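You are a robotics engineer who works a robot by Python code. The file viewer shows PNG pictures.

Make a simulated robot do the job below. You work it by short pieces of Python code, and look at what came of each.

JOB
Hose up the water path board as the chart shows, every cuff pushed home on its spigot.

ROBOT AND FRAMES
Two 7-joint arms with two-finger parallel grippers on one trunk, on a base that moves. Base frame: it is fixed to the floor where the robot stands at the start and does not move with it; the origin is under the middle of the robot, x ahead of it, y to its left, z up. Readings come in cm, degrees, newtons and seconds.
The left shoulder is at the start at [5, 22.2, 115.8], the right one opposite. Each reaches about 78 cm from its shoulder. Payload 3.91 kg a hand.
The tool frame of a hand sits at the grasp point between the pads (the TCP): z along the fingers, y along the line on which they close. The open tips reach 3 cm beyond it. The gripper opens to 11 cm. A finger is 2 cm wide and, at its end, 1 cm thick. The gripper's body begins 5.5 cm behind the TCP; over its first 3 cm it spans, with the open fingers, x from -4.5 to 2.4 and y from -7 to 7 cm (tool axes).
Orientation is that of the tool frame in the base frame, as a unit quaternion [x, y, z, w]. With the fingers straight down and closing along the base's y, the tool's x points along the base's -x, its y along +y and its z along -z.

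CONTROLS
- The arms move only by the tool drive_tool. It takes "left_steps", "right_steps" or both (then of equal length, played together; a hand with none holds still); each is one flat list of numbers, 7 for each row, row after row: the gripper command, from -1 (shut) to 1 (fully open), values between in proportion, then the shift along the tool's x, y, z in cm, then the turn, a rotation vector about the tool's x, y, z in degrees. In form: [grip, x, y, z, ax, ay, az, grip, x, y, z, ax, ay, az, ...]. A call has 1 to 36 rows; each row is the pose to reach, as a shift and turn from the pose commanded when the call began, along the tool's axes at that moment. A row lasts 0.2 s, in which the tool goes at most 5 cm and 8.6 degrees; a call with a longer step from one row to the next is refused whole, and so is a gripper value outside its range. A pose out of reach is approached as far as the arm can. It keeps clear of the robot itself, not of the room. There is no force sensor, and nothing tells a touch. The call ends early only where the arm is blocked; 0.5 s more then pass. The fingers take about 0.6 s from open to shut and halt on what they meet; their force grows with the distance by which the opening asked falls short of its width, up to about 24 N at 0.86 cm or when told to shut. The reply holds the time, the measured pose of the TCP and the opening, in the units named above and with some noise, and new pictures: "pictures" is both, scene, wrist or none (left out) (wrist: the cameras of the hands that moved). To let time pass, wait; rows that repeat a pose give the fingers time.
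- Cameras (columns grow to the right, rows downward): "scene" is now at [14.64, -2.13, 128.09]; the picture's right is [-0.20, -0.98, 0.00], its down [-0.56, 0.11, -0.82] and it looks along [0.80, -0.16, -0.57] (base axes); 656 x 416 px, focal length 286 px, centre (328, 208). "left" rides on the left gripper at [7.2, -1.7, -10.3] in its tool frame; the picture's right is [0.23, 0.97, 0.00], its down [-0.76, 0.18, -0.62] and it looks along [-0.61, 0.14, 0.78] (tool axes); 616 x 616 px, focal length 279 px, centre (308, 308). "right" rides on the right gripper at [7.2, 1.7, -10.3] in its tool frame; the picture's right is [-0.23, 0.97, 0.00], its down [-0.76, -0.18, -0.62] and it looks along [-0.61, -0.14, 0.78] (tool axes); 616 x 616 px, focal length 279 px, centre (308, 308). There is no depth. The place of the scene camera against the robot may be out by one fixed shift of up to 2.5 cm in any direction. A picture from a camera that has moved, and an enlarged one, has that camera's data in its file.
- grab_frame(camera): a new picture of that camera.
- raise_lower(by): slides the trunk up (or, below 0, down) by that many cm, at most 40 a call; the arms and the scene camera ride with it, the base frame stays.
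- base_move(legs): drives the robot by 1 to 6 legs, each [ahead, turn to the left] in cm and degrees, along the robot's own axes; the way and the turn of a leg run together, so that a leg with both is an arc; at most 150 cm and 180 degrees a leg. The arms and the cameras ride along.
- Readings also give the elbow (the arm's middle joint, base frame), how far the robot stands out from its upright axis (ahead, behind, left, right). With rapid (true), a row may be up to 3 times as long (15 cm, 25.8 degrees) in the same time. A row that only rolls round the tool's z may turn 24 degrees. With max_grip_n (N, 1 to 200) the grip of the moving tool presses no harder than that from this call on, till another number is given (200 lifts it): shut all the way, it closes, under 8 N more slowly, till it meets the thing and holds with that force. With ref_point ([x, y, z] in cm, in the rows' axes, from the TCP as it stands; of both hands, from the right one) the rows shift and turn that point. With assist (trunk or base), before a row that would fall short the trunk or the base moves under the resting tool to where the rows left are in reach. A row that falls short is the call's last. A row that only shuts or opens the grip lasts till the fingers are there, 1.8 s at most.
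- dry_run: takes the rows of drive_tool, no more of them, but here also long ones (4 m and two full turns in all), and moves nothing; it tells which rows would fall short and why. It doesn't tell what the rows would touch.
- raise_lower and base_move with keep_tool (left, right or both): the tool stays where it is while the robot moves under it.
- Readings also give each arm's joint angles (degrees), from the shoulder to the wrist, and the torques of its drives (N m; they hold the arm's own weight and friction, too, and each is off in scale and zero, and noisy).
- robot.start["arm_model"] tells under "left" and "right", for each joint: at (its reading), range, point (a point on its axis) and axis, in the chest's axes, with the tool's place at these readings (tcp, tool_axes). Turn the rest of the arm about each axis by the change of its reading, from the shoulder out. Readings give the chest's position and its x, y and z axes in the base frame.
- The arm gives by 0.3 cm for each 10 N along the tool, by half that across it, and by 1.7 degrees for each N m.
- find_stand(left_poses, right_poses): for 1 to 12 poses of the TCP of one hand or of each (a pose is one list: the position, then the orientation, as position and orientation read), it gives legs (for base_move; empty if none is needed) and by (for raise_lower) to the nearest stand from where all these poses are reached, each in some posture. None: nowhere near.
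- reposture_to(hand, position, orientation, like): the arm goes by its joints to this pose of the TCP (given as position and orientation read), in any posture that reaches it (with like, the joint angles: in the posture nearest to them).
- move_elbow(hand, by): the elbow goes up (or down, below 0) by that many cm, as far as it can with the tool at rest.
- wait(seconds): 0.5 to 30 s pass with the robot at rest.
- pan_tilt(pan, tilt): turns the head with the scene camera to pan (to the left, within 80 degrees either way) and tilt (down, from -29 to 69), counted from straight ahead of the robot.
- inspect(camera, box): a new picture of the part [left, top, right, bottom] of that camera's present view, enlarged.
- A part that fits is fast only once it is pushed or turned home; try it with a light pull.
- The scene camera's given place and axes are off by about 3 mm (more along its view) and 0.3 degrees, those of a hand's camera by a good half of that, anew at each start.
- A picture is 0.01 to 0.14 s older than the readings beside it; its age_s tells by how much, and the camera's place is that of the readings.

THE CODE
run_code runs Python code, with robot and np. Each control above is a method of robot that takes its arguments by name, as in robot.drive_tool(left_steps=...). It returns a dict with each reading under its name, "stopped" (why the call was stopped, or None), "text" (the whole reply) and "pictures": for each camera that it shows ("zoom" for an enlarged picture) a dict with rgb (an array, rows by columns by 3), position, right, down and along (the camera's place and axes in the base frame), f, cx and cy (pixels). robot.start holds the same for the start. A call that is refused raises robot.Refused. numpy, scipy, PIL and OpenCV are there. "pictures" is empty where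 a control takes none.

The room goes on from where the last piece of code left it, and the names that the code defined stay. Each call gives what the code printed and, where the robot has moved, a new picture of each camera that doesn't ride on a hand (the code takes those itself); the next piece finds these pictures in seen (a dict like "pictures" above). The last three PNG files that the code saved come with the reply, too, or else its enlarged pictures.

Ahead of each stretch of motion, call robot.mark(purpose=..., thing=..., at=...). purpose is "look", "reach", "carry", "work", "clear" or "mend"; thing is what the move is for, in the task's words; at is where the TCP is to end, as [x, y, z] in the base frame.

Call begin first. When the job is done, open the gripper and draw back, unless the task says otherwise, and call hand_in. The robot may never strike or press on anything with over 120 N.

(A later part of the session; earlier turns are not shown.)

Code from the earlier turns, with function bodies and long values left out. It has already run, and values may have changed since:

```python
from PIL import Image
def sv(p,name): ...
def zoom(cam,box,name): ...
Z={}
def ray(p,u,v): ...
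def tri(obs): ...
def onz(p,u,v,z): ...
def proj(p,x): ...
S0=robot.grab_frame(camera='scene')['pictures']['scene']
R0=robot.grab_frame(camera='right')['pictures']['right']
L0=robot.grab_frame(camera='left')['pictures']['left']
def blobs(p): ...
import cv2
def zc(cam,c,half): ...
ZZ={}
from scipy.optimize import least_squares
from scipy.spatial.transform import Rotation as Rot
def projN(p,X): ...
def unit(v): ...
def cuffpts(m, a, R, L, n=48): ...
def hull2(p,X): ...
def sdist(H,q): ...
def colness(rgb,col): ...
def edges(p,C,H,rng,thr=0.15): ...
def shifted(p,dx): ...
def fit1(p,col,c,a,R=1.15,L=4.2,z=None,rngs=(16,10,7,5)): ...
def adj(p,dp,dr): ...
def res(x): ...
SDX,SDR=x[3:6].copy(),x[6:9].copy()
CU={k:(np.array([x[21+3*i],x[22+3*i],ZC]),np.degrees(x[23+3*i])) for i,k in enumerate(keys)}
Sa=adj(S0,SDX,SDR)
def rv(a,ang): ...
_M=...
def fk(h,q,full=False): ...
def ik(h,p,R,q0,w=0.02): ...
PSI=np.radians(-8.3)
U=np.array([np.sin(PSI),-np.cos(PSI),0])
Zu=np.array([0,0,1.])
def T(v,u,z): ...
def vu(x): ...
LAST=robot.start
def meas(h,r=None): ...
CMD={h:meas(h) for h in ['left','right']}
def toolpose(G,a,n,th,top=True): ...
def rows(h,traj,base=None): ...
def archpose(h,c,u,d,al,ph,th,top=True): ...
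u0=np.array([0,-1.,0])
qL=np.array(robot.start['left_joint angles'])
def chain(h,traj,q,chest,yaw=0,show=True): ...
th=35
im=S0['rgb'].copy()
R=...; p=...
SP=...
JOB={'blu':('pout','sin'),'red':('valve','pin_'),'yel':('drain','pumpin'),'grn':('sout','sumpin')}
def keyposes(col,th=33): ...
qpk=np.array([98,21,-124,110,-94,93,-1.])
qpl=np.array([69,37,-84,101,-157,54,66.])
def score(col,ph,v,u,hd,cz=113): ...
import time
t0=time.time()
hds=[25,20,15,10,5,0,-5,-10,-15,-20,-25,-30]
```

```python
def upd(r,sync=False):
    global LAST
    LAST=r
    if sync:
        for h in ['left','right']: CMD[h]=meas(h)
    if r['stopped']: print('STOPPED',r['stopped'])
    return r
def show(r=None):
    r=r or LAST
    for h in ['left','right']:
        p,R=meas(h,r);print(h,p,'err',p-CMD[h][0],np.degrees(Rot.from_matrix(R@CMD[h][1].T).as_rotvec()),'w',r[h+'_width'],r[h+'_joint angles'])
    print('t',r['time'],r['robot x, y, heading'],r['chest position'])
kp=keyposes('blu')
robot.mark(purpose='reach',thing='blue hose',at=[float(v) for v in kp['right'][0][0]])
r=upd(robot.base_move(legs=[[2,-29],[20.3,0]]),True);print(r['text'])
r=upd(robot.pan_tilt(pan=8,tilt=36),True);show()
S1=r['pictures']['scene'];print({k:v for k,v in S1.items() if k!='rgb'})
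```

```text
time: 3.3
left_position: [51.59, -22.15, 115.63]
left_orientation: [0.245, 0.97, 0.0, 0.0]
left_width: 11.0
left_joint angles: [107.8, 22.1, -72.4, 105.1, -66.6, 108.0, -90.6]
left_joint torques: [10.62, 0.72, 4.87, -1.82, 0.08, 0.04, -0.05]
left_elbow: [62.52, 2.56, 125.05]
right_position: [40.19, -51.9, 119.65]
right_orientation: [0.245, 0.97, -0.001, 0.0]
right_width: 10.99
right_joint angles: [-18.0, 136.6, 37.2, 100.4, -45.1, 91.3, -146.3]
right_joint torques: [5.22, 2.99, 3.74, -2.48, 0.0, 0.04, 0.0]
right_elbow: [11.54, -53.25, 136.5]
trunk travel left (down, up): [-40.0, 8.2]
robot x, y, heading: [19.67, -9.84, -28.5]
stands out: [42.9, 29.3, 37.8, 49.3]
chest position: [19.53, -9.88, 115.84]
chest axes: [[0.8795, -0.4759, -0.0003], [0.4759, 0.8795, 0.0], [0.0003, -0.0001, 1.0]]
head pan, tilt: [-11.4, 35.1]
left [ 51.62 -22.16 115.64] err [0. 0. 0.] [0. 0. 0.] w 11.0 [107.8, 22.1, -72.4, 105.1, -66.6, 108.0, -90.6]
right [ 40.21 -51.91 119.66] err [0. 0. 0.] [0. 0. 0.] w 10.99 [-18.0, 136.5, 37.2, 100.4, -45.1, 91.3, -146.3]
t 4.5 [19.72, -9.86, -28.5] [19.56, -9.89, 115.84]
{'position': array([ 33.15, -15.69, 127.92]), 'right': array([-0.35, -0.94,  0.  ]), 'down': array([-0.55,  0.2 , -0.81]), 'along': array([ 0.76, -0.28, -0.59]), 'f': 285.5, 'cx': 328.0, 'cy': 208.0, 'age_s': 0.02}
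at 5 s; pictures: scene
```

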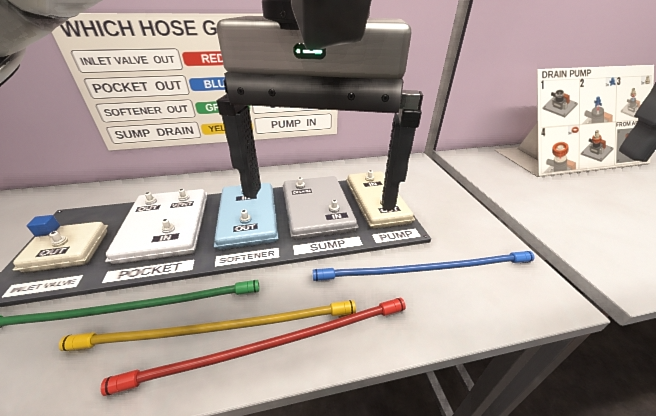

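```python
def grab(c): return robot.grab_frame(camera=c)['pictures'][c]
def camR(p): return np.stack([p['right'],p['down'],p['along']],1)
RS0=camR(S0)
SDRc=RS0.T@SDR   # rotation error in camera axes
def sadj(p,hd=None):
    hd=LAST['robot x, y, heading'][2] if hd is None else hd
    return adj(p,rv(Zu,np.radians(hd))@SDX,camR(p)@SDRc)
S1=grab('scene');L1=grab('left');R1=grab('right')
Image.fromarray(np.hstack([L1['rgb'],R1['rgb']])).save('b.png')
S1a=sadj(S1)
for k in CU: print(k,proj(S1a,CU[k][0]))
sp1={'valve':(53,232),'pin_':(166,220),'pout':(148,194),'vent':(182,191),'sout':(245,210),'drain':(301,178),'sumpin':(335,202),'pumpin':(370,172)}
ZS1={k:zc('scene',v,35) for k,v in sp1.items()}
tl=[]
for k,v in sp1.items():
    o,d=ray(S1,*v);uv=proj(ZS1[k],o+50*d)
    tl.append(cv2.getRectSubPix(ZS1[k]['rgb'],(240,240),(float(uv[0]),float(uv[1]+40))))
Image.fromarray(np.vstack([np.hstack(tl[:4]),np.hstack(tl[4:])])).save('a.png')
```

```text
redL [127.89 381.1 ]
redR [396.06 305.75]
yelL [ 84.47 340.63]
yelR [347.12 307.2 ]
grnL [-10.07 323.27]
grnR [251.47 286.47]
bluL [327.54 273.59]
bluR [524.51 256.18]
at 5 s; pictures: b.png, a.png
```

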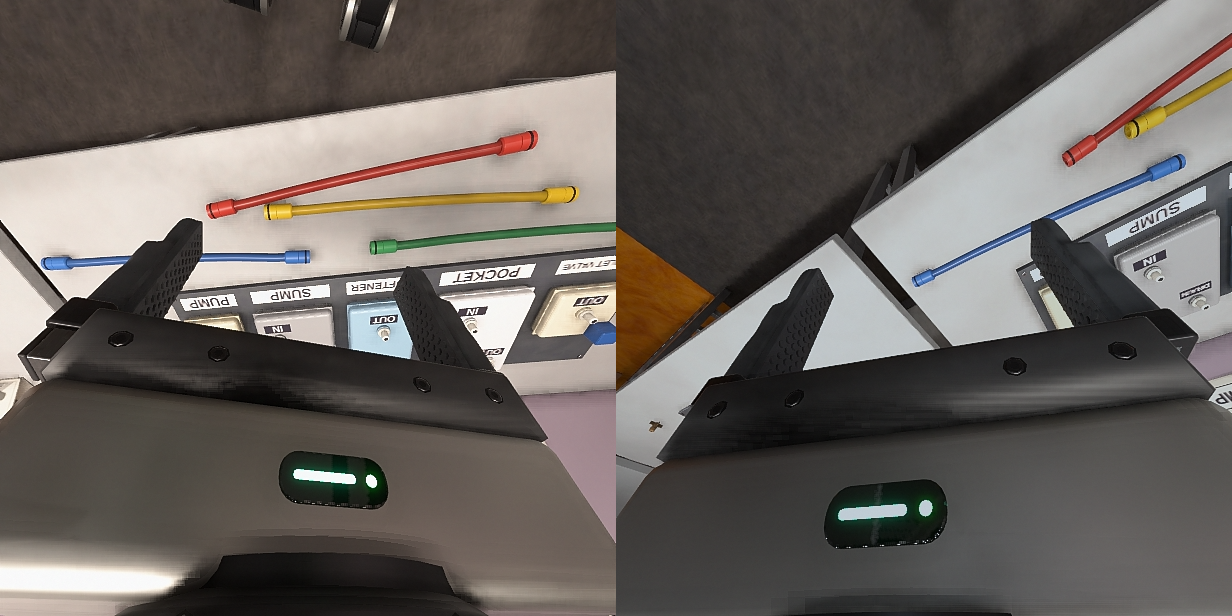

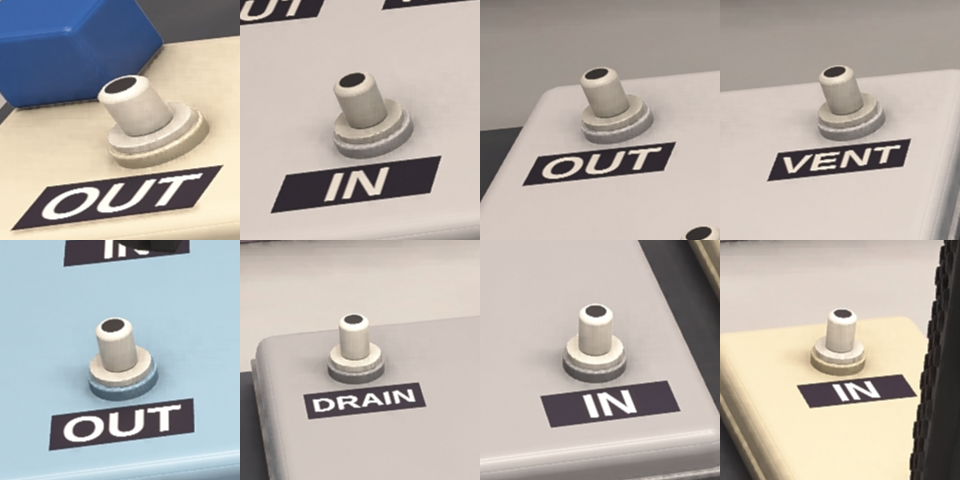

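```python
OBS=[]  # (name,cam,picmeta,uv,heading,tag)
def meta(p): return {k:(np.array(v,float) if k in('position','right','down','along') else v) for k,v in p.items() if k!='rgb'}
def hole(p,uv,win=45,amin=25,amax=6000):
    g=p['rgb'].astype(float).mean(2);H,W=g.shape
    l,t=int(max(0,uv[0]-win*1.6)),int(max(0,uv[1]-win*1.6));sub=g[t:int(uv[1]+win*1.6),l:int(uv[0]+win*1.6)]
    if sub.size<100: return None
    hi=np.percentile(sub,70);best=None
    n,lab,st,ce=cv2.connectedComponentsWithStats((sub<hi*0.58).astype(np.uint8))
    for i in range(1,n):
        A=st[i,4]
        if A<amin or A>amax or st[i,0]==0 or st[i,1]==0 or st[i,0]+st[i,2]>=sub.shape[1] or st[i,1]+st[i,3]>=sub.shape[0]: continue
        ys,xs=np.nonzero(lab==i);ev=np.linalg.eigvalsh(np.cov(xs,ys));fill=A/(4*np.pi*np.sqrt(max(ev[0]*ev[1],1e-6)))
        if fill<0.96 or ev[0]/ev[1]<0.1: continue
        c=ce[i]+[l+.5,t+.5];d=np.linalg.norm(c-uv)
        if d<win and (best is None or d<best[0]): best=(d,c,2*np.sqrt(ev[1]))
    return best
def addspig(k,cam,full,uv0,tag,hd=None,win=45):
    p=zc(cam,uv0,35 if cam=='scene' else 51);o,d=ray(full,*uv0);uv=proj(p,o+50*d)
    b=hole(p,uv,win)
    if b is None: print('no',k,cam);return
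    OBS.append((k,cam,meta(p),b[1],LAST['robot x, y, heading'][2] if hd is None else hd,tag));return p,b
def addcuff(k,cam,p,q,tag,hd=None,c=None):
    c0,yaw=CU[k];c=c0 if c is None else c;a=np.array([np.cos(np.radians(yaw)),np.sin(np.radians(yaw)),0])
    x,E,f=fit1(q,k[:3],c,a,1.02,3.98)
    ok=len(E)>65 and np.median(abs(f))<0.5
    print(k,cam,x[:2],np.degrees(x[2]).round(1),x[3:],len(E),np.median(abs(f)).round(2),ok)
    if ok: OBS.append((k,cam,meta(p),proj(q,[x[0],x[1],c[2]]),LAST['robot x, y, heading'][2] if hd is None else hd,tag))
    return x
for (k,cam),(p,uv) in ZZ.items():
    if cam=='left' and k[-1]=='R': continue
    addcuff(k,cam,p,sadj(p,0) if cam=='scene' else p,0,hd=0)
for k,v in sp1.items(): addspig(k,'scene',S1,v,1)
for k,v in {'valve':(587,314),'pin_':(472,330),'sout':(383,334)}.items(): addspig(k,'left',L1,v,1,win=30)
for k,v in {'sumpin':(543,278),'drain':(590,307)}.items(): addspig(k,'right',R1,v,1,win=30)
# softener IN etc from the first view
b=hole(Z['b'],(0,0))
for k in CU:
    for cam,full in [('scene',S1),('left',L1),('right',R1)]:
        q=sadj(full) if cam=='scene' else full
        uv=proj(q,CU[k][0]);W,H=full['rgb'].shape[1],full['rgb'].shape[0]
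        if not(15<uv[0]<W-15 and 15<uv[1]<H-15): continue
        p=zc(cam,uv,35 if cam=='scene' else 51)
        try: addcuff(k,cam,p,sadj(p) if cam=='scene' else p,1)
        except Exception as e: print(k,cam,'fail')
for k,v in dict(valve=(200,172),pout=(255,154),sin=(325.5,149),sout=(327.5,166),drain=(368,149),sumpin=(396.5,165),pumpin=(426,148)).items():
    for zz in 'ab':
        o,d=ray(S0,*v);uv=proj(Z[zz],o+50*d)
        if 0<uv[0]<656:
            b=hole(Z[zz],uv,20,amin=15)
            if b: OBS.append((k,'scene',meta(Z[zz]),b[1],0,0));print(k,b)
```

```text
redL scene [56.65  3.57] -93.3 [1.02 3.97] 102 0.01 True
redL right [56.64  3.57] -93.5 [1.03 3.32] 106 0.43 True
redL left [56.51  3.49] -93.4 [1.01 3.95] 105 0.01 True
redR scene [ 54.54 -35.96] 87.1 [1.02 3.99] 80 0.02 True
redR right [ 54.54 -35.8 ] 87.0 [1.02 4.  ] 99 0.05 True
yelL scene [65.09 10.53] -101.8 [1.02 4.  ] 77 0.03 True
yelL right [65.07 10.62] -102.3 [1.02 3.38] 93 0.44 True
yelL left [64.87 10.39] -101.9 [1.01 3.97] 96 0.02 True
yelR scene [ 57.09 -28.2 ] 79.0 [1.01 4.01] 77 0.36 True
yelR right [ 57.06 -27.99] 78.3 [1.02 4.  ] 98 0.07 True
grnR scene [ 66.68 -13.99] 80.3 [1.02 3.99] 107 0.02 True
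grnR right [ 66.71 -13.73] 80.7 [1.02 4.  ] 99 0.03 True
bluL scene [ 64.87 -27.65] -103.0 [1.02 3.94] 103 0.03 True
bluL right [ 64.89 -27.41] -103.3 [1.02 4.  ] 102 0.12 True
bluR scene [ 55.73 -66.2 ] 77.6 [1.02 4.04] 105 0.12 True
bluR right [ 55.71 -66.02] 76.7 [1.02 4.  ] 102 0.04 True
grnL scene [73.3  24.98] -99.9 [1.04 3.97] 104 0.03 True
no valve left
no sout left
redL scene [56.72  3.57] -93.4 [1.03 3.91] 84 0.02 True
redL left [56.52  3.37] -93.5 [1.03 3.96] 97 0.05 True
redR scene [ 54.62 -35.49] 86.8 [1.02 3.5 ] 86 0.07 True
redR left [ 54.28 -35.84] 86.8 [1.02 3.99] 97 0.04 True
redR right [ 54.52 -35.57] 87.2 [1.03 3.98] 96 0.04 True
yelL scene [65.04 10.54] -102.2 [1.02 4.03] 82 0.17 True
yelL left [64.92 10.26] -102.1 [1.02 3.99] 98 0.49 True
yelR scene [ 58.34 -21.63] 78.5 [ 1.01 15.91] 21 0.13 False
yelR left [ 56.8  -28.16] 77.9 [1.02 3.95] 96 0.46 True
yelR right [ 57.04 -27.78] 78.5 [1.03 4.  ] 94 0.37 True
grnR scene [ 66.87 -12.76] 80.4 [1.02 5.01] 79 0.04 True
grnR left [ 66.4  -14.09] 80.4 [1.02 3.94] 102 0.07 True
bluL scene [ 64.81 -27.53] -103.6 [1.02 3.59] 89 0.18 True
bluL left [ 64.55 -27.61] -103.7 [1.02 3.96] 105 0.03 True
bluL right [ 64.74 -27.76] -103.8 [1.03 3.74] 87 0.07 True
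bluR scene [ 55.8  -65.43] 76.8 [1.03 4.01] 105 0.04 True
bluR left [ 55.33 -65.78] 76.5 [1.02 4.  ] 100 0.07 True
bluR right [ 55.71 -65.78] 76.8 [1.02 4.01] 100 0.05 True
valve (np.float64(19.4527520760034), array([182.55, 175.2 ]), np.float64(7.291428915296071))
pout (np.float64(18.208525641942785), array([445.45,  91.45]), np.float64(5.557675948420608))
sumpin (np.float64(2.4062880655782872), array([160.25, 176.62]), np.float64(8.333568682696852))
pumpin (np.float64(2.280855656692828), array([335.7 ,  75.96]), np.float64(7.516901563355915))
at 5 s; pictures: 090_zoom.png, 091_zoom.png, 092_zoom.png
```

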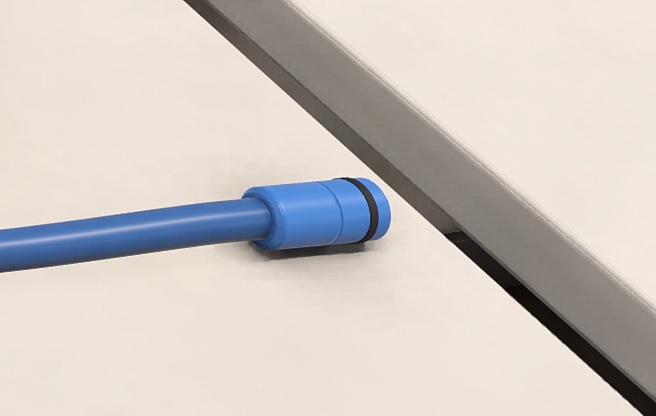

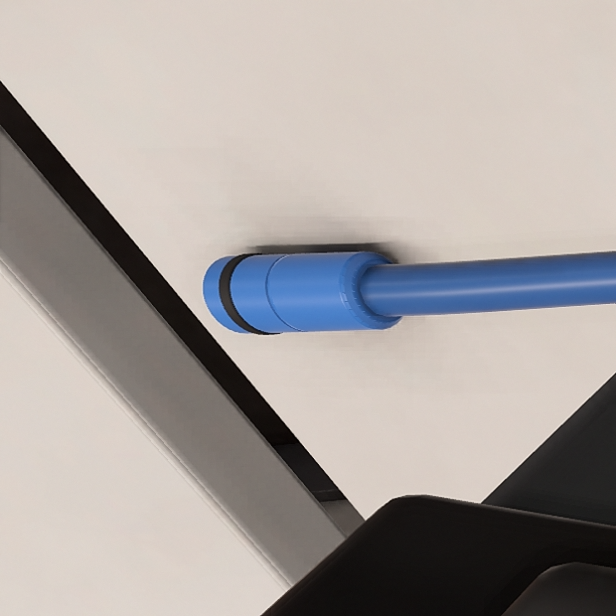

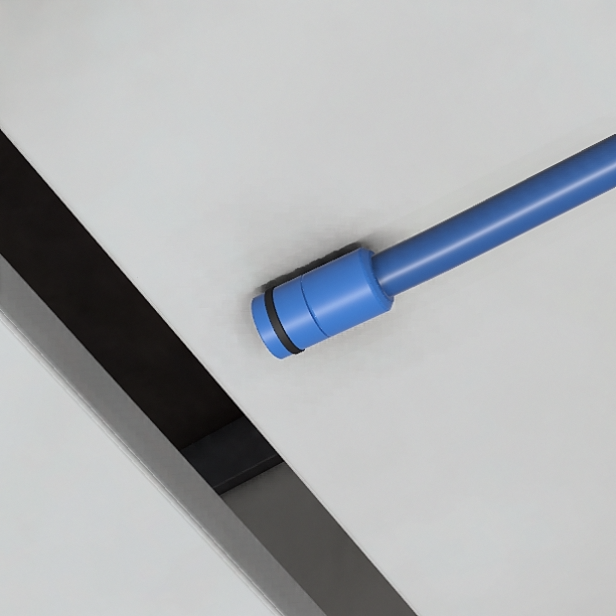

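```python
_colness=colness
def colness(rgb,col,k=21):
    return cv2.morphologyEx(_colness(rgb,col).astype(np.float32),cv2.MORPH_CLOSE,cv2.getStructuringElement(cv2.MORPH_ELLIPSE,(k,k)))
bad={('redL','right',0),('yelL','right',0),('redR','scene',1),('grnR','scene',1),('bluL','scene',1),('bluL','right',1)}
OBS=[o for o in OBS if (o[0],o[1],o[5]) not in bad]
CAL={c:np.zeros(6) for c in ['scene','left','right']};CAL['shift']=SDX.copy()
def cal(p,cam,hd=None,C=None):
    C=C or CAL;R=camR(p);dp=R@C[cam][:3]
    if cam=='scene': dp=dp+rv(Zu,np.radians(LAST['robot x, y, heading'][2] if hd is None else hd))@C['shift']
    return adj(p,dp,R@C[cam][3:])
PT={k:v[0].copy() for k,v in CU.items()};PT.update({k:v.copy() for k,v in SP.items()});PT['vent']=np.array([91.9,-3.7,91.3])
def BA(verbose=True,samez=True):
    names=sorted({o[0] for o in OBS});tags=sorted({(o[1],o[5]) for o in OBS},key=str)
    def un(x):
        C={'scene':x[:6],'left':x[6:12],'right':x[12:18],'shift':x[18:21]}
        P={n:x[23+3*i:26+3*i] for i,n in enumerate(names)};j=23+3*len(names)
        return C,P,{t:x[j+6*i:j+6*i+6] for i,t in enumerate(tags)}
    def f(x):
        C,P,N=un(x);r=[]
        for n,cam,p,uv,hd,tag in OBS:
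            q=adj(cal(p,cam,hd,C),N[cam,tag][:3],N[cam,tag][3:]);r+=list((proj(q,P[n])-uv)/p['f']/np.radians(0.05))
        for c,sp,sr in [('scene',.25,.25),('left',.13,.15),('right',.13,.15)]: r+=list(C[c][:3]/(np.array([1,1,1.5])*sp))+list(C[c][3:]/sr)
        r+=list(C['shift']/2)
        for t in tags: r+=list(N[t][:3]/0.03)+list(N[t][3:]/0.05)
        for n in names:
            r.append((P[n][2]-x[21])/0.02 if n in CU else (P[n][2]-x[22])/(0.05 if samez else 1.0))
        return np.array(r)
    x0=np.r_[CAL['scene'],CAL['left'],CAL['right'],CAL['shift'],85.8,91.3,np.concatenate([PT[n] for n in names]),np.zeros(6*len(tags))]
    s=least_squares(f,x0,loss='soft_l1',x_scale=0.1);C,P,N=un(s.x)
    cov=np.sqrt(np.diag(np.linalg.pinv(s.jac.T@s.jac)))
    for k in C: CAL[k]=C[k].copy()
    for n in names: PT[n]=P[n].copy()
    if verbose:
        print(CAL,'zc,zs',s.x[21:23],cov[21:23])
        for i,n in enumerate(names): print(n,P[n],vu(P[n]),cov[23+3*i:26+3*i],sum(o[0]==n for o in OBS))
        rr=np.linalg.norm(s.fun[:2*len(OBS)].reshape(-1,2),axis=1);print('med',np.median(rr),[(OBS[i][0],OBS[i][1],OBS[i][5],round(rr[i],1)) for i in np.nonzero(rr>2.5)[0]])
for k,v in dict(sin=(212,83),sout=(224,183),drain=(465,81)).items():
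    pass
BA(samez=False)
```

```text
{'scene': array([ 0.04,  0.1 , -0.37, -0.92,  0.2 , -0.4 ]), 'left': array([ 0.03,  0.05, -0.22, -0.2 ,  0.16,  0.  ]), 'right': array([-0.02, -0.04,  0.26,  0.03, -0.04,  0.09]), 'shift': array([-0.9 , -0.31, -0.5 ])} zc,zs [85.91 91.57] [0.31 0.58]
bluL [ 64.76 -27.48  85.91] [68.05 17.84 85.91] [0.27 0.13 0.31] 3
bluR [ 55.56 -65.74  85.91] [64.47 57.03 85.91] [0.23 0.2  0.31] 5
drain [ 90.82 -30.3   91.25] [94.24 16.87 91.25] [0.41 0.17 0.33] 2
grnL [73.34 25.22 85.91] [ 68.93 -35.54  85.91] [0.38 0.28 0.31] 1
grnR [ 66.61 -13.88  85.91] [67.92  4.12 85.91] [0.29 0.14 0.31] 3
pin_ [84.59 -0.62 90.81] [ 83.8  -11.6   90.81] [0.8  0.39 0.62] 2
pout [94.19  3.28 92.15] [ 92.73 -16.85  92.15] [0.74 0.26 0.46] 2
pumpin [ 87.71 -48.08  91.47] [93.73 34.92 91.47] [0.85 0.5  0.55] 2
redL [56.66  3.63 85.91] [ 55.54 -11.77  85.91] [0.26 0.18 0.31] 4
redR [ 54.46 -35.77  85.91] [59.05 27.53 85.91] [0.23 0.12 0.31] 4
sout [ 81.43 -15.68  91.57] [82.84  3.76 91.57] [1.58 0.18 1.16] 1
sumpin [ 78.78 -34.77  91.43] [82.97 23.03 91.43] [0.36 0.16 0.33] 3
valve [85.13 17.47 92.42] [ 81.72 -29.58  92.42] [0.55 0.32 0.4 ] 2
vent [94.28 -3.33 91.57] [ 93.77 -10.31  91.57] [1.98 0.43 1.16] 1
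yelL [65.08 10.6  85.91] [ 62.87 -19.89  85.91] [0.3  0.21 0.31] 4
yelR [ 56.97 -28.04  85.92] [60.43 19.52 85.92] [0.24 0.12 0.31] 4
med 0.38636128844806594 [('pin_', 'scene', 1, np.float64(4.7)), ('redL', 'scene', 1, np.float64(3.6)), ('valve', 'scene', 0, np.float64(3.6))]
at 5 s; pictures: none, as the robot has not moved
```

```python
TH=33
def gcmd(w): return float(np.clip(w/11*2-1,-1,1))
def cuffaxis(k):
    y=np.radians(CU[k][1]);return np.array([np.cos(y),np.sin(y),0])
def pickpose(k,up=0.2,out=0,th=None):
    a=cuffaxis(k);return toolpose(PT[k]+a*(0.5-out)+Zu*up,a,Zu,TH if th is None else th)
def quat(R): return [float(v) for v in Rot.from_matrix(R).as_quat()]
def fl(v): return [float(x) for x in v]
from scipy.spatial.transform import RotationSpline
from scipy.interpolate import CubicSpline, PchipInterpolator
def plan(way,vmax=3.6,wmax=7.0,nmin=3):
    """way: {hand:[(g,p,R),...]} same count per hand; starts at CMD. Smooth path, eased."""
    hs=list(way);W={h:[(GR[h],*CMD[h])]+list(way[h]) for h in hs};n=len(W[hs[0]])
    seg=[max(max(np.linalg.norm(W[h][i+1][1]-W[h][i][1])/vmax,np.degrees(Rot.from_matrix(W[h][i].__getitem__(2).T@W[h][i+1][2]).magnitude())/wmax,0.3) for h in hs) for i in range(n-1)]
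    s=np.r_[0,np.cumsum(seg)];F={}
    for h in hs:
        P=np.array([w[1] for w in W[h]])
        F[h]=(PchipInterpolator(s,[w[0] for w in W[h]]),PchipInterpolator(s,P),RotationSpline(s,Rot.from_matrix([w[2] for w in W[h]])))
    N=max(nmin,int(np.ceil(s[-1]+2)))
    while True:
        k=np.arange(N)+0.5;vel=np.minimum(1,np.minimum(k,N-k)/2.0);ss=np.cumsum(vel)/vel.sum()*s[-1]
        out={h:[(float(F[h][0](x)),F[h][1](x),F[h][2](x).as_matrix()) for x in ss] for h in hs};ok=True
        for h in hs:
            L=[W[h][0]]+out[h]
            for a,b in zip(L,L[1:]):
                if np.linalg.norm(a[1]-b[1])>min(4.8,vmax*1.25) or np.degrees(Rot.from_matrix(a[2].T@b[2]).magnitude())>8.3: ok=False
        if ok: return out
        N+=1
GR={'left':1.0,'right':1.0}
def dry(tr):
    r=robot.dry_run(**{h+'_steps':rows(h,tr[h][:36]) for h in tr});return r['text']
def go(tr,**kw):
    n=len(next(iter(tr.values())));assert n<=36,n
    r=robot.drive_tool(**{h+'_steps':rows(h,tr[h]) for h in tr},**kw)
    for h in tr: CMD[h]=(tr[h][-1][1].copy(),tr[h][-1][2].copy());GR[h]=tr[h][-1][0]
    upd(r);show()
    extra=[l for l in r['text'].split('\n') if not any(l.startswith(k) for k in ['time','left_','right_','trunk','robot x','stands','chest','head'])]
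    if extra: print(extra)
    return r
pR,RR=pickpose('bluR',up=9,out=2.5)
yaw=LAST['robot x, y, heading'][2];Rc=rv(Zu,np.radians(yaw));ch=np.array(LAST['chest position'])
qR,e=ik('right',Rc.T@(pR-ch),Rc.T@RR,qpk);print(qR,e)
pL,RL=pickpose('bluL',up=9,out=2.5)
print(ik('left',Rc.T@(pL-ch),Rc.T@RL,qpk))
tr=plan({'left':[(gcmd(4.4),pL,RL)]});print(len(tr['left']),dry(tr))
robot.mark(purpose='reach',thing='blue hose, right cuff',at=fl(pR))
r=upd(robot.reposture_to(hand='right',position=fl(pR),orientation=quat(RR),like=fl(qR)));CMD['right']=(pR,RR);show()
```

```text
[  97.85   32.07 -110.52   68.01 -108.67   89.03  -68.27] 0.0006252956754805007
(array([ 102.02,   -2.78, -117.87,   61.59,  -74.58,  103.43,  -17.23]), np.float64(0.0021331699411935826))
18 every row is in reach
left [ 51.62 -22.16 115.64] err [0. 0. 0.] [0. 0. 0.] w 11.0 [107.8, 22.1, -72.4, 105.1, -66.6, 108.0, -90.6]
right [ 55.35 -66.39  97.  ] err [-0.06 -0.02 -0.01] [0.26 0.   0.05] w 10.99 [96.7, 32.5, -108.2, 68.2, -110.0, 90.3, -68.6]
t 10.0 [19.72, -9.86, -28.5] [19.56, -9.89, 115.81]
at 10 s; pictures: scene
```

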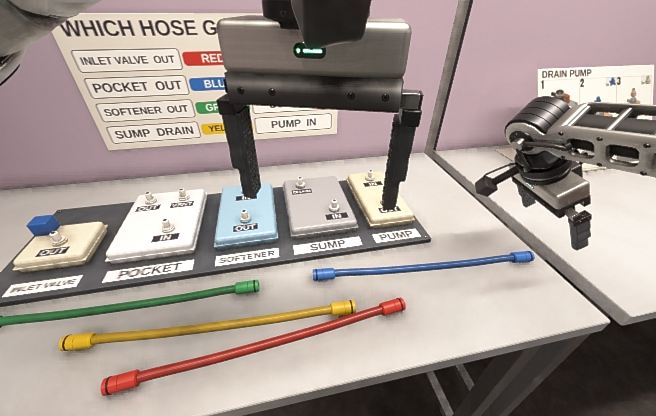

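```python
def armpts(h,r=None):
    r=r or LAST;p,R,P,A=fk(h,r[h+'_joint angles'],True);Rc=np.array(r['chest axes']).T;return (Rc@P.T).T+r['chest position'],(Rc@A.T).T
p=zoom('scene',[450,70,656,260],'a.png');q=cal(p,'scene')
P,A=armpts('right');im=p['rgb'].copy()
tp,tR=meas('right')
for X,c in [(P[5],(255,0,0)),(P[6],(255,0,0)),(tp,(0,255,0)),(tp+tR@[7.2,1.7,-10.3],(0,255,0))]+[(P[5]-U*d,(0,0,255)) for d in (2,4,6)]+[(tp+tR@[x,y,z],(255,255,0)) for x in (-4.5,2.4) for y in (-7,7) for z in (-5.5,)]:
    uv=proj(q,X);cv2.circle(im,(int(uv[0]),int(uv[1])),3,c,-1)
Image.fromarray(im).resize((im.shape[1]*2,im.shape[0]*2),Image.LANCZOS).save('a.png')
R2=grab('right');sv(R2,'b.png');print(P[5],A[5])
```

```text
[ 57.8  -56.19 112.96] [-0.18  0.85 -0.5 ]
at 10 s; pictures: a.png, b.png
```

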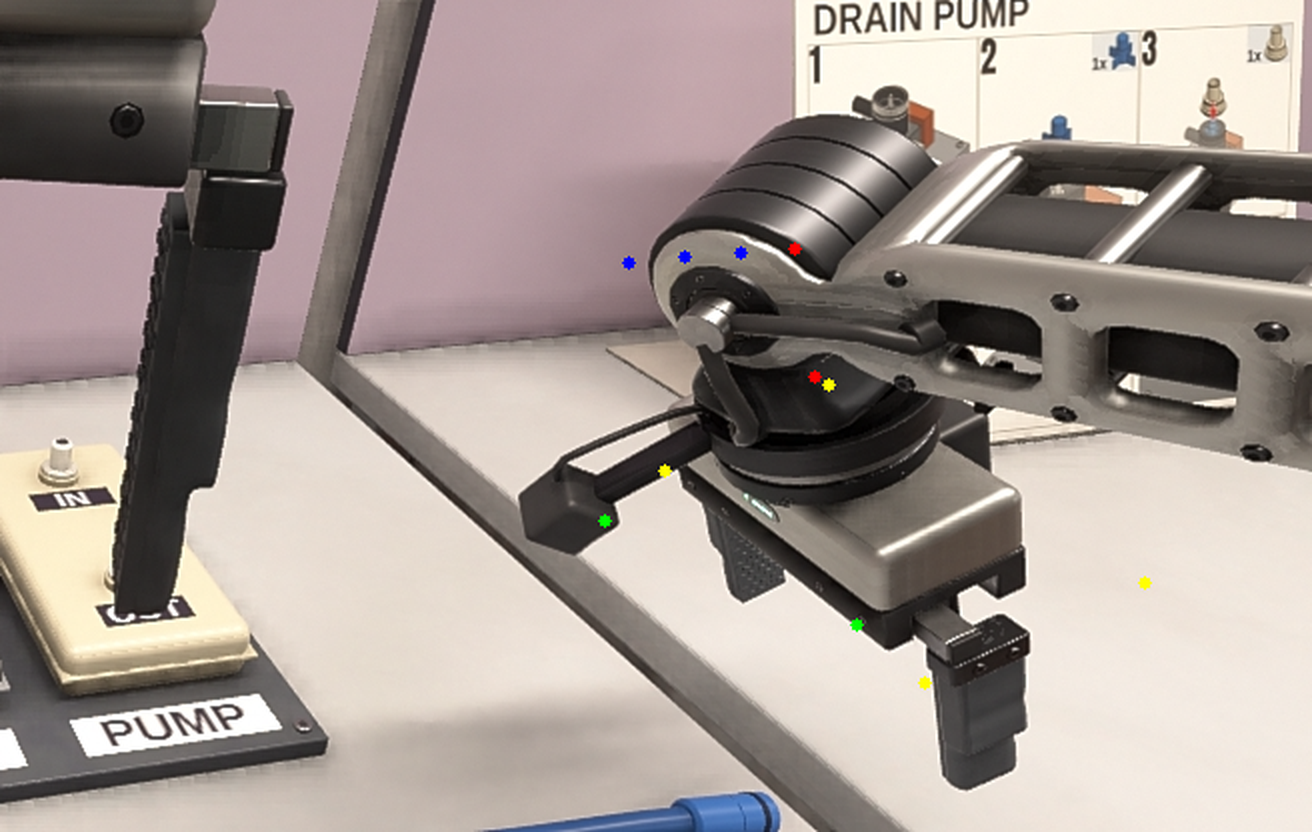

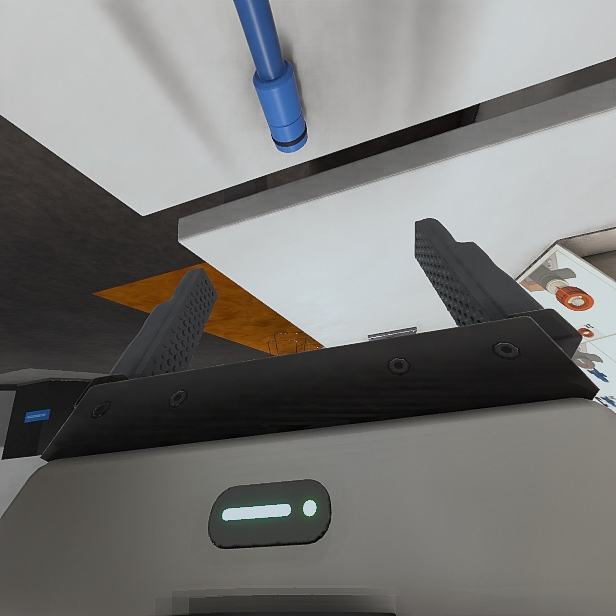

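```python
robot.mark(purpose='reach',thing='blue hose, left cuff',at=fl(pL))
tr=plan({'left':[(gcmd(4.4),pL,RL)]});print(dry(tr))
go(tr)
L2=grab('left');R2=grab('right');S2=grab('scene')
Image.fromarray(np.hstack([L2['rgb'],R2['rgb']])).save('b.png')
def zat(cam,full,X,half):
    return zc(cam,proj(cal(full,cam),X),half)
for k,cam,full in [('bluL','left',L2),('bluR','right',R2)]:
    p=zat(cam,full,PT[k],120);addcuff(k,cam,p,cal(p,cam),2,c=PT[k]);print(PT[k])
```

```text
every row is in reach
left [ 64.64 -26.91  96.97] err [-0.27 -0.05 -0.04] [-0.08 -0.01 -0.19] w 4.42 [101.2, -1.9, -115.6, 62.8, -76.6, 104.7, -16.2]
right [ 55.36 -66.39  97.01] err [-0.05 -0.02  0.  ] [0.26 0.   0.05] w 10.99 [96.8, 32.5, -108.1, 68.2, -110.0, 90.4, -68.6]
t 14.3 [19.72, -9.86, -28.5] [19.56, -9.89, 115.79]
["left joints allow a turn about the tool's z of: [150.0, -190.0]"]
bluL left [ 64.7  -27.32] -103.5 [1.04 3.99] 104 0.09 True
[ 64.76 -27.48  85.91]
bluR right [ 55.64 -65.89] 77.0 [1.03 3.99] 99 0.04 True
[ 55.56 -65.74  85.91]
at 14 s; pictures: scene, b.png
```

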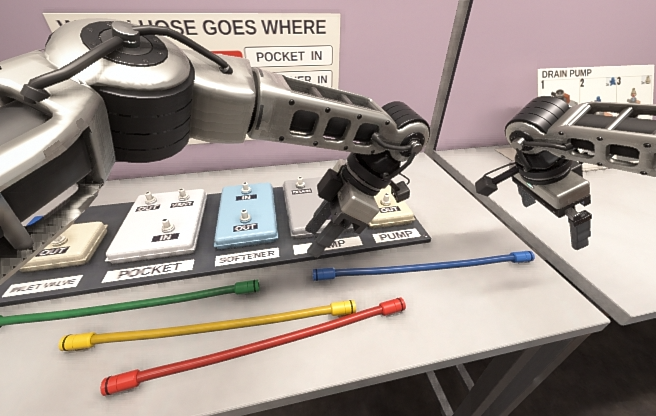

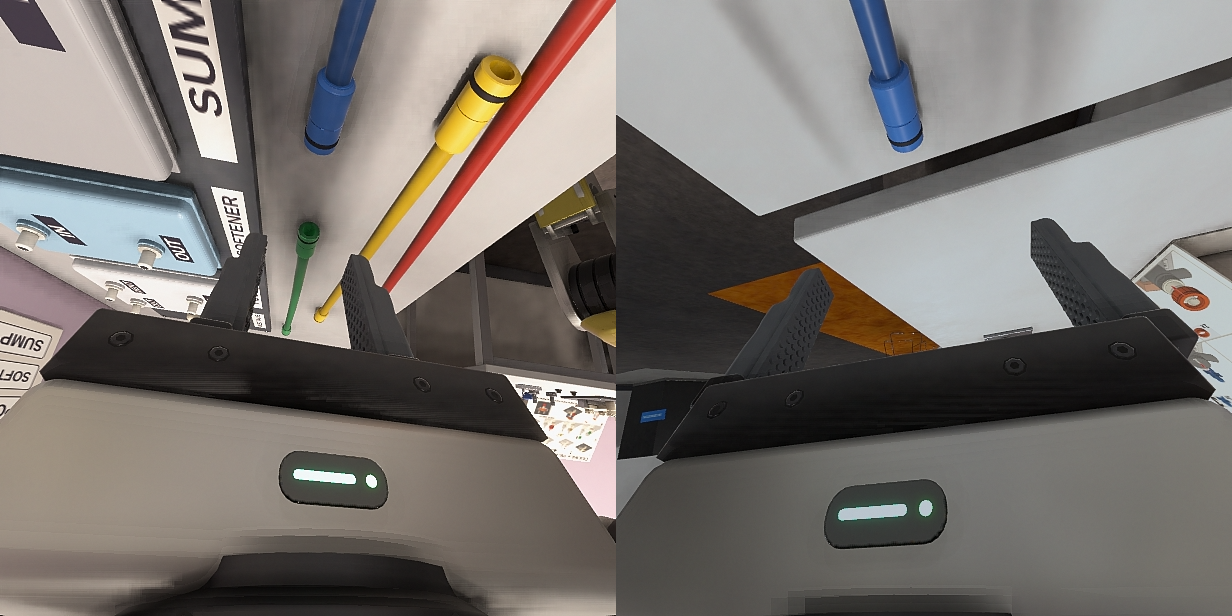

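```python
def addsp(k,cam,full,tag,win=60,half=None,dbg=None):
    q=cal(full,cam);uv0=proj(q,PT[k]);W,H=full['rgb'].shape[1],full['rgb'].shape[0]
    if not(8<uv0[0]<W-8 and 8<uv0[1]<H-8) or (PT[k]-q['position'])@q['along']<0: return
    p=zc(cam,uv0,half or (35 if cam=='scene' else 51));uv=proj(cal(p,cam),PT[k]);b=hole(p,uv,win)
    im=p['rgb'].copy();cv2.circle(im,(int(uv[0]),int(uv[1])),3,(255,0,0),-1)
    if b is not None:
        dist=(PT[k]-q['position'])@q['along'];rad=b[2]*dist/p['f']
        if 0.2<rad<0.6:
            OBS.append((k,cam,meta(p),b[1],LAST['robot x, y, heading'][2],tag));cv2.circle(im,(int(b[1][0]),int(b[1][1])),3,(0,255,0),-1)
        print(k,cam,(b[1]-uv)*dist/p['f'],'r',round(rad,2))
    else: print(k,cam,'none')
    if dbg is not None:
        t=cv2.getRectSubPix(im,(240,240),(float(uv[0]),float(uv[1])));cv2.putText(t,k+' '+cam,(3,15),0,0.5,(255,0,255),1);dbg.append(t)
def mosaic(tl,name,n=5):
    if not tl: return
    while len(tl)%n: tl.append(np.zeros_like(tl[0]))
    Image.fromarray(np.vstack([np.hstack(tl[i:i+n]) for i in range(0,len(tl),n)])).save(name)
dbg=[]
for k in ['sin','sout','pout','vent','pin_']: addsp(k,'left',L2,2,dbg=dbg)
for k in ['sin','sout','pout','vent','pin_','drain']: addsp(k,'scene',S2,2,dbg=dbg)
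mosaic(dbg,'a.png',6)
for k in ['yelR']:
    p=zat('left',L2,PT[k],120);addcuff(k,'left',p,cal(p,'left'),2,c=PT[k])
for k in ['bluL','bluR','redL','grnR']:
    p=zat('scene',S2,PT[k],35);addcuff(k,'scene',p,cal(p,'scene'),2,c=PT[k])
```

```text
sin left none
sout left none
pout left none
vent left none
pin_ left none
sin scene [-0.63  0.25] r 0.4
sout scene [-0.09 -0.07] r 0.4
pout scene [-0.18 -0.13] r 0.44
vent scene [-0.13 -0.08] r 0.43
pin_ scene [-0.35 -0.12] r 0.46
drain scene [-0.12 -0.06] r 0.38
yelR left [ 56.9  -27.96] 78.7 [1.06 3.92] 89 0.1 True
bluL scene [ 64.83 -27.12] -103.5 [1.03 3.98] 105 0.4 True
bluR scene [ 55.59 -65.59] 76.7 [1.02 4.01] 105 0.02 True
redL scene [56.69  3.76] -93.6 [1.04 3.83] 70 0.03 True
grnR scene [ 66.7  -13.41] 80.4 [1.03 4.01] 99 0.05 True
at 14 s; pictures: a.png
```

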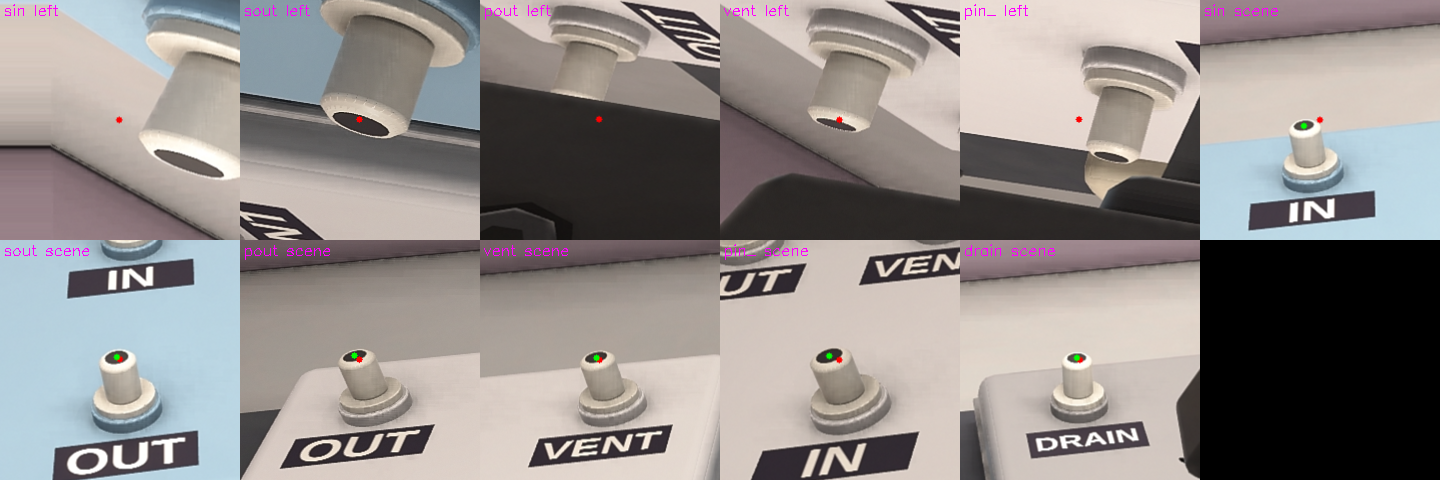

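```python
import inspect as _i
def hole(p,uv,win=45,amin=25,amax=9000):
    g=p['rgb'].astype(float).mean(2);H,W=g.shape
    l,t=int(max(0,uv[0]-win*1.6)),int(max(0,uv[1]-win*1.6));sub=g[t:int(uv[1]+win*1.6),l:int(uv[0]+win*1.6)]
    if sub.size<100: return None
    hi=np.percentile(sub,92);best=None
    n,lab,st,ce=cv2.connectedComponentsWithStats((sub<hi*0.52).astype(np.uint8))
    for i in range(1,n):
        A=st[i,4]
        if A<amin or A>amax or st[i,0]==0 or st[i,1]==0 or st[i,0]+st[i,2]>=sub.shape[1] or st[i,1]+st[i,3]>=sub.shape[0]: continue
        ys,xs=np.nonzero(lab==i);ev=np.linalg.eigvalsh(np.cov(xs,ys));fill=A/(4*np.pi*np.sqrt(max(ev[0]*ev[1],1e-6)))
        if fill<0.965 or ev[0]/ev[1]<0.02: continue
        c=ce[i]+[l+.5,t+.5];d=np.linalg.norm(c-uv)
        if d<win and (best is None or d<best[0]): best=(d,c,2*np.sqrt(ev[1]))
    return best
OBS=[o for o in OBS if (o[0],o[1],o[5]) not in {('pin_','left',1),('redL','scene',2),('redL','scene',1)}]
dbg=[]
for k in ['sin','sout','vent','pin_']: addsp(k,'left',L2,2,win=100,dbg=dbg)
mosaic(dbg,'a.png',4)
# how noisy are the camera readings?
for c in ['scene','left']:
    ps=[grab(c) for i in range(5)]
    print(c,np.std([p['position'] for p in ps],0),np.degrees(np.std([p['along'] for p in ps],0)))
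BA(samez=False)
```

```text
sin left [1.06 0.67] r 0.55
sout left [0.02 0.07] r 0.47
vent left [-0.08  0.12] r 0.48
pin_ left [0.78 0.92] r 0.43
scene [0. 0. 0.] [0. 0. 0.]
left [0. 0. 0.] [0. 0. 0.]
{'scene': array([ 0.36,  0.15, -1.64, -0.39,  0.13, -0.44]), 'left': array([ 0.06,  0.11, -0.25, -0.11,  0.09, -0.06]), 'right': array([-0.11, -0.  ,  0.15, -0.  ,  0.05,  0.02]), 'shift': array([-0.05, -0.25, -1.64])} zc,zs [86.04 91.84] [0.12 0.36]
bluL [ 64.69 -27.44  86.05] [67.97 17.81 86.05] [0.05 0.05 0.12] 5
bluR [ 55.59 -65.75  86.03] [64.5  57.03 86.03] [0.06 0.06 0.12] 7
drain [ 90.33 -30.38  91.74] [93.77 17.03 91.74] [0.17 0.08 0.16] 3
grnL [73.23 25.05 86.04] [ 68.85 -35.36  86.04] [0.17 0.15 0.12] 1
grnR [ 66.51 -13.88  86.04] [67.82  4.13 86.04] [0.07 0.06 0.12] 4
pin_ [83.39 -1.03 91.79] [ 82.67 -11.02  91.79] [0.1  0.11 0.13] 3
pout [94.71  3.24 92.04] [ 93.25 -16.88  92.04] [0.43 0.15 0.26] 3
pumpin [ 87.84 -48.27  91.68] [93.89 35.09 91.68] [0.69 0.41 0.41] 2
redL [56.56  3.57 86.04] [ 55.45 -11.7   86.04] [0.07 0.07 0.12] 3
redR [ 54.42 -35.77  86.04] [59.02 27.54 86.04] [0.05 0.04 0.12] 4
sin [ 92.18 -17.49  91.79] [93.74  4.   91.79] [0.13 0.1  0.13] 2
sout [ 81.24 -15.93  91.79] [82.69  4.04 91.79] [0.08 0.08 0.12] 3
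sumpin [ 78.53 -34.79  91.77] [82.73 23.09 91.77] [0.11 0.07 0.14] 3
valve [85.56 17.54 92.14] [ 82.13 -29.71  92.14] [0.32 0.19 0.24] 2
vent [94.18 -3.57 91.79] [ 93.71 -10.06  91.79] [0.13 0.12 0.13] 3
yelL [64.96 10.5  86.04] [ 62.76 -19.77  86.04] [0.09 0.09 0.12] 4
yelR [ 56.93 -28.04  86.04] [60.38 19.53 86.04] [0.05 0.04 0.12] 5
med 0.2864935245839478 [('yelL', 'scene', 1, np.float64(12.9))]
at 14 s; pictures: a.png
```

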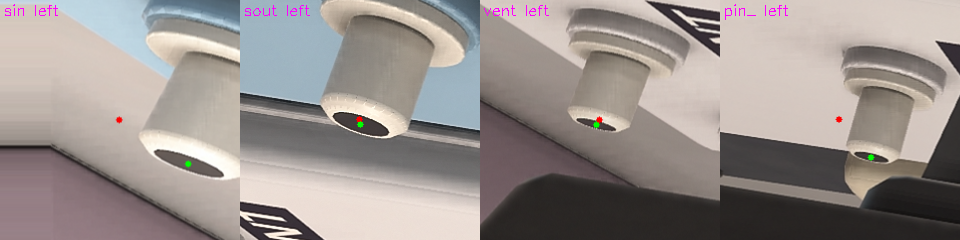

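```python
OBS=[o for o in OBS if (o[0],o[1],o[5]) not in {('yelL','scene',1)}]
def BA(verbose=True,samez=True):
    names=sorted({o[0] for o in OBS});tags=sorted({(o[1],o[5]) for o in OBS},key=str)
    def un(x):
        C={'scene':x[:6],'left':x[6:12],'right':x[12:18],'shift':x[18:21]}
        P={n:x[23+3*i:26+3*i] for i,n in enumerate(names)};j=23+3*len(names)
        return C,P,{t:x[j+6*i:j+6*i+6] for i,t in enumerate(tags)}
    pos=np.array([o[2]['position'] for o in OBS]);Rs=np.array([camR(o[2]) for o in OBS])
    xy=np.array([[(o[3][0]-o[2]['cx'])/o[2]['f'],(o[3][1]-o[2]['cy'])/o[2]['f']] for o in OBS])
    ci=np.array([['scene','left','right'].index(o[1]) for o in OBS]);ni=np.array([names.index(o[0]) for o in OBS]);ti=np.array([tags.index((o[1],o[5])) for o in OBS])
    Rh=np.array([rv(Zu,np.radians(o[4]))*(o[1]=='scene') for o in OBS]);isc=np.array([n in CU for n in names])
    def f(x):
        Cc=x[:18].reshape(3,6)[ci];P=x[23:23+3*len(names)].reshape(-1,3);N=x[23+3*len(names):].reshape(-1,6);Nn=N[ti]
        o=pos+np.einsum('nij,nj->ni',Rs,Cc[:,:3])+Rh@x[18:21]+Nn[:,:3]
        Rm=Rot.from_rotvec(np.radians(np.einsum('nij,nj->ni',Rs,Cc[:,3:])+Nn[:,3:])).as_matrix()@Rs
        d=np.einsum('nji,nj->ni',Rm,P[ni]-o)
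        r=[((d[:,:2]/d[:,2:]-xy)/np.radians(0.05)).ravel(),x[:3]/1.5,x[3:6]/0.3,x[6:9]/[.13,.13,.2],x[9:12]/.15,x[12:15]/[.13,.13,.2],x[15:18]/.15,x[18:21]/1.5,(N/[.03,.03,.03,.06,.06,.06]).ravel(),np.where(isc,(P[:,2]-x[21])/0.02,(P[:,2]-x[22])/(0.03 if samez else 1))]
        return np.concatenate(r)
    x0=np.r_[CAL['scene'],CAL['left'],CAL['right'],CAL['shift'],86.0,91.8,np.concatenate([PT[n] for n in names]),np.zeros(6*len(tags))]
    s=least_squares(f,x0,loss='soft_l1',f_scale=1.5,x_scale=0.1);C,P,N=un(s.x)
    cov=np.sqrt(np.diag(np.linalg.pinv(s.jac.T@s.jac)))
    for k in C: CAL[k]=C[k].copy()
    for n in names: PT[n]=P[n].copy()
    print(CAL,'zc,zs',s.x[21:23],cov[21:23])
    for i,n in enumerate(names):
        if verbose is True or (verbose and n in verbose): print(n,P[n],vu(P[n]),cov[23+3*i:26+3*i],sum(o[0]==n for o in OBS))
    rr=np.linalg.norm(s.fun[:2*len(OBS)].reshape(-1,2),axis=1);print('med',np.median(rr),[(OBS[i][0],OBS[i][1],OBS[i][5],round(rr[i],1)) for i in np.nonzero(rr>2.5)[0]])
BA()
CU['bluL']=(PT['bluL'],-103.55);CU['bluR']=(PT['bluR'],76.8)
upd(robot.inspect(camera='left',box=[200,200,400,400])) if False else None
def resync(hs=('left','right')):
    for h in hs: CMD[h]=meas(h)
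resync()
way={h:[(gcmd(4.4),*pickpose(k,up=3.2,out=0.3)),(gcmd(4.4),*pickpose(k,up=0.22))] for h,k in [('left','bluL'),('right','bluR')]}
tr=plan(way,vmax=1.8);print(len(tr['left']),dry(tr))
```

```text
{'scene': array([ 0.62,  1.5 , -1.14, -0.24,  0.25, -0.45]), 'left': array([ 0.05,  0.09, -0.25, -0.1 ,  0.11, -0.07]), 'right': array([-0.1 , -0.02,  0.17, -0.  ,  0.03,  0.01]), 'shift': array([ 0.29,  0.14, -0.47])} zc,zs [85.99 91.78] [0.11 0.12]
bluL [ 64.69 -27.44  86.01] [67.97 17.82 86.01] [0.04 0.05 0.12] 5
bluR [ 55.59 -65.77  85.99] [64.5  57.06 85.99] [0.05 0.06 0.12] 7
drain [ 90.21 -30.43  91.78] [93.65 17.09 91.78] [0.1  0.07 0.12] 3
grnL [73.16 24.98 85.99] [ 68.79 -35.28  85.99] [0.16 0.15 0.12] 1
grnR [ 66.51 -13.88  85.99] [67.82  4.14 85.99] [0.06 0.06 0.12] 4
pin_ [83.31 -1.18 91.78] [ 82.61 -10.86  91.78] [0.09 0.09 0.12] 3
pout [95.07  3.21 91.78] [ 93.61 -16.9   91.78] [0.15 0.11 0.12] 3
pumpin [ 87.67 -48.23  91.78] [93.71 35.07 91.78] [0.16 0.11 0.12] 2
redL [56.54  3.59 85.99] [ 55.43 -11.72  85.99] [0.07 0.07 0.12] 3
redR [ 54.42 -35.77  85.99] [59.01 27.54 85.99] [0.05 0.04 0.12] 4
sin [ 92.08 -17.57  91.79] [93.65  4.09 91.79] [0.11 0.09 0.12] 2
sout [ 81.17 -16.02  91.78] [82.64  4.13 91.78] [0.07 0.07 0.12] 3
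sumpin [ 78.47 -34.81  91.78] [82.67 23.12 91.78] [0.08 0.06 0.12] 3
valve [86.01 17.63 91.78] [ 82.57 -29.86  91.78] [0.14 0.14 0.12] 2
vent [94.06 -3.72 91.79] [93.61 -9.9  91.79] [0.11 0.1  0.12] 3
yelL [64.94 10.55 85.99] [ 62.74 -19.81  85.99] [0.08 0.09 0.12] 3
yelR [ 56.92 -28.05  85.99] [60.37 19.54 85.99] [0.05 0.04 0.12] 5
med 0.13299455978965075 []
8 every row is in reach
at 14 s; pictures: scene
```

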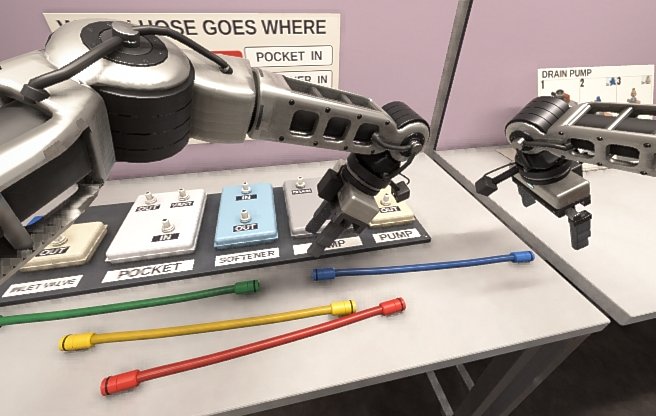

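```python
robot.mark(purpose='reach',thing='blue hose cuffs',at=fl(tr['right'][-1][1]))
go(tr)
def hands(name='b.png'):
    L=grab('left');R=grab('right');Image.fromarray(np.hstack([L['rgb'],R['rgb']])).save(name);return L,R
L3,R3=hands()
a=zc('left',(290,260),100);b=zc('right',(326,260),100);Image.fromarray(np.hstack([a['rgb'],b['rgb']])).save('a.png')
```

```text
left [ 64.32 -29.29  88.34] err [ 0.07 -0.04  0.02] [-0.09 -0.06  0.06] w 4.42 [89.1, -10.3, -119.7, 47.6, -81.1, 99.1, -19.5]
right [ 56.15 -63.82  88.41] err [0.14 0.14 0.1 ] [-0.06  0.17  0.03] w 4.34 [88.1, 27.4, -111.5, 64.9, -112.5, 83.5, -61.5]
t 16.3 [19.72, -9.86, -28.5] [19.48, -10.11, 115.9]
["left joints allow a turn about the tool's z of: [150.0, -190.0]", "right joints allow a turn about the tool's z of: [240.0, -110.0]"]
at 16 s; pictures: scene, b.png, a.png
```

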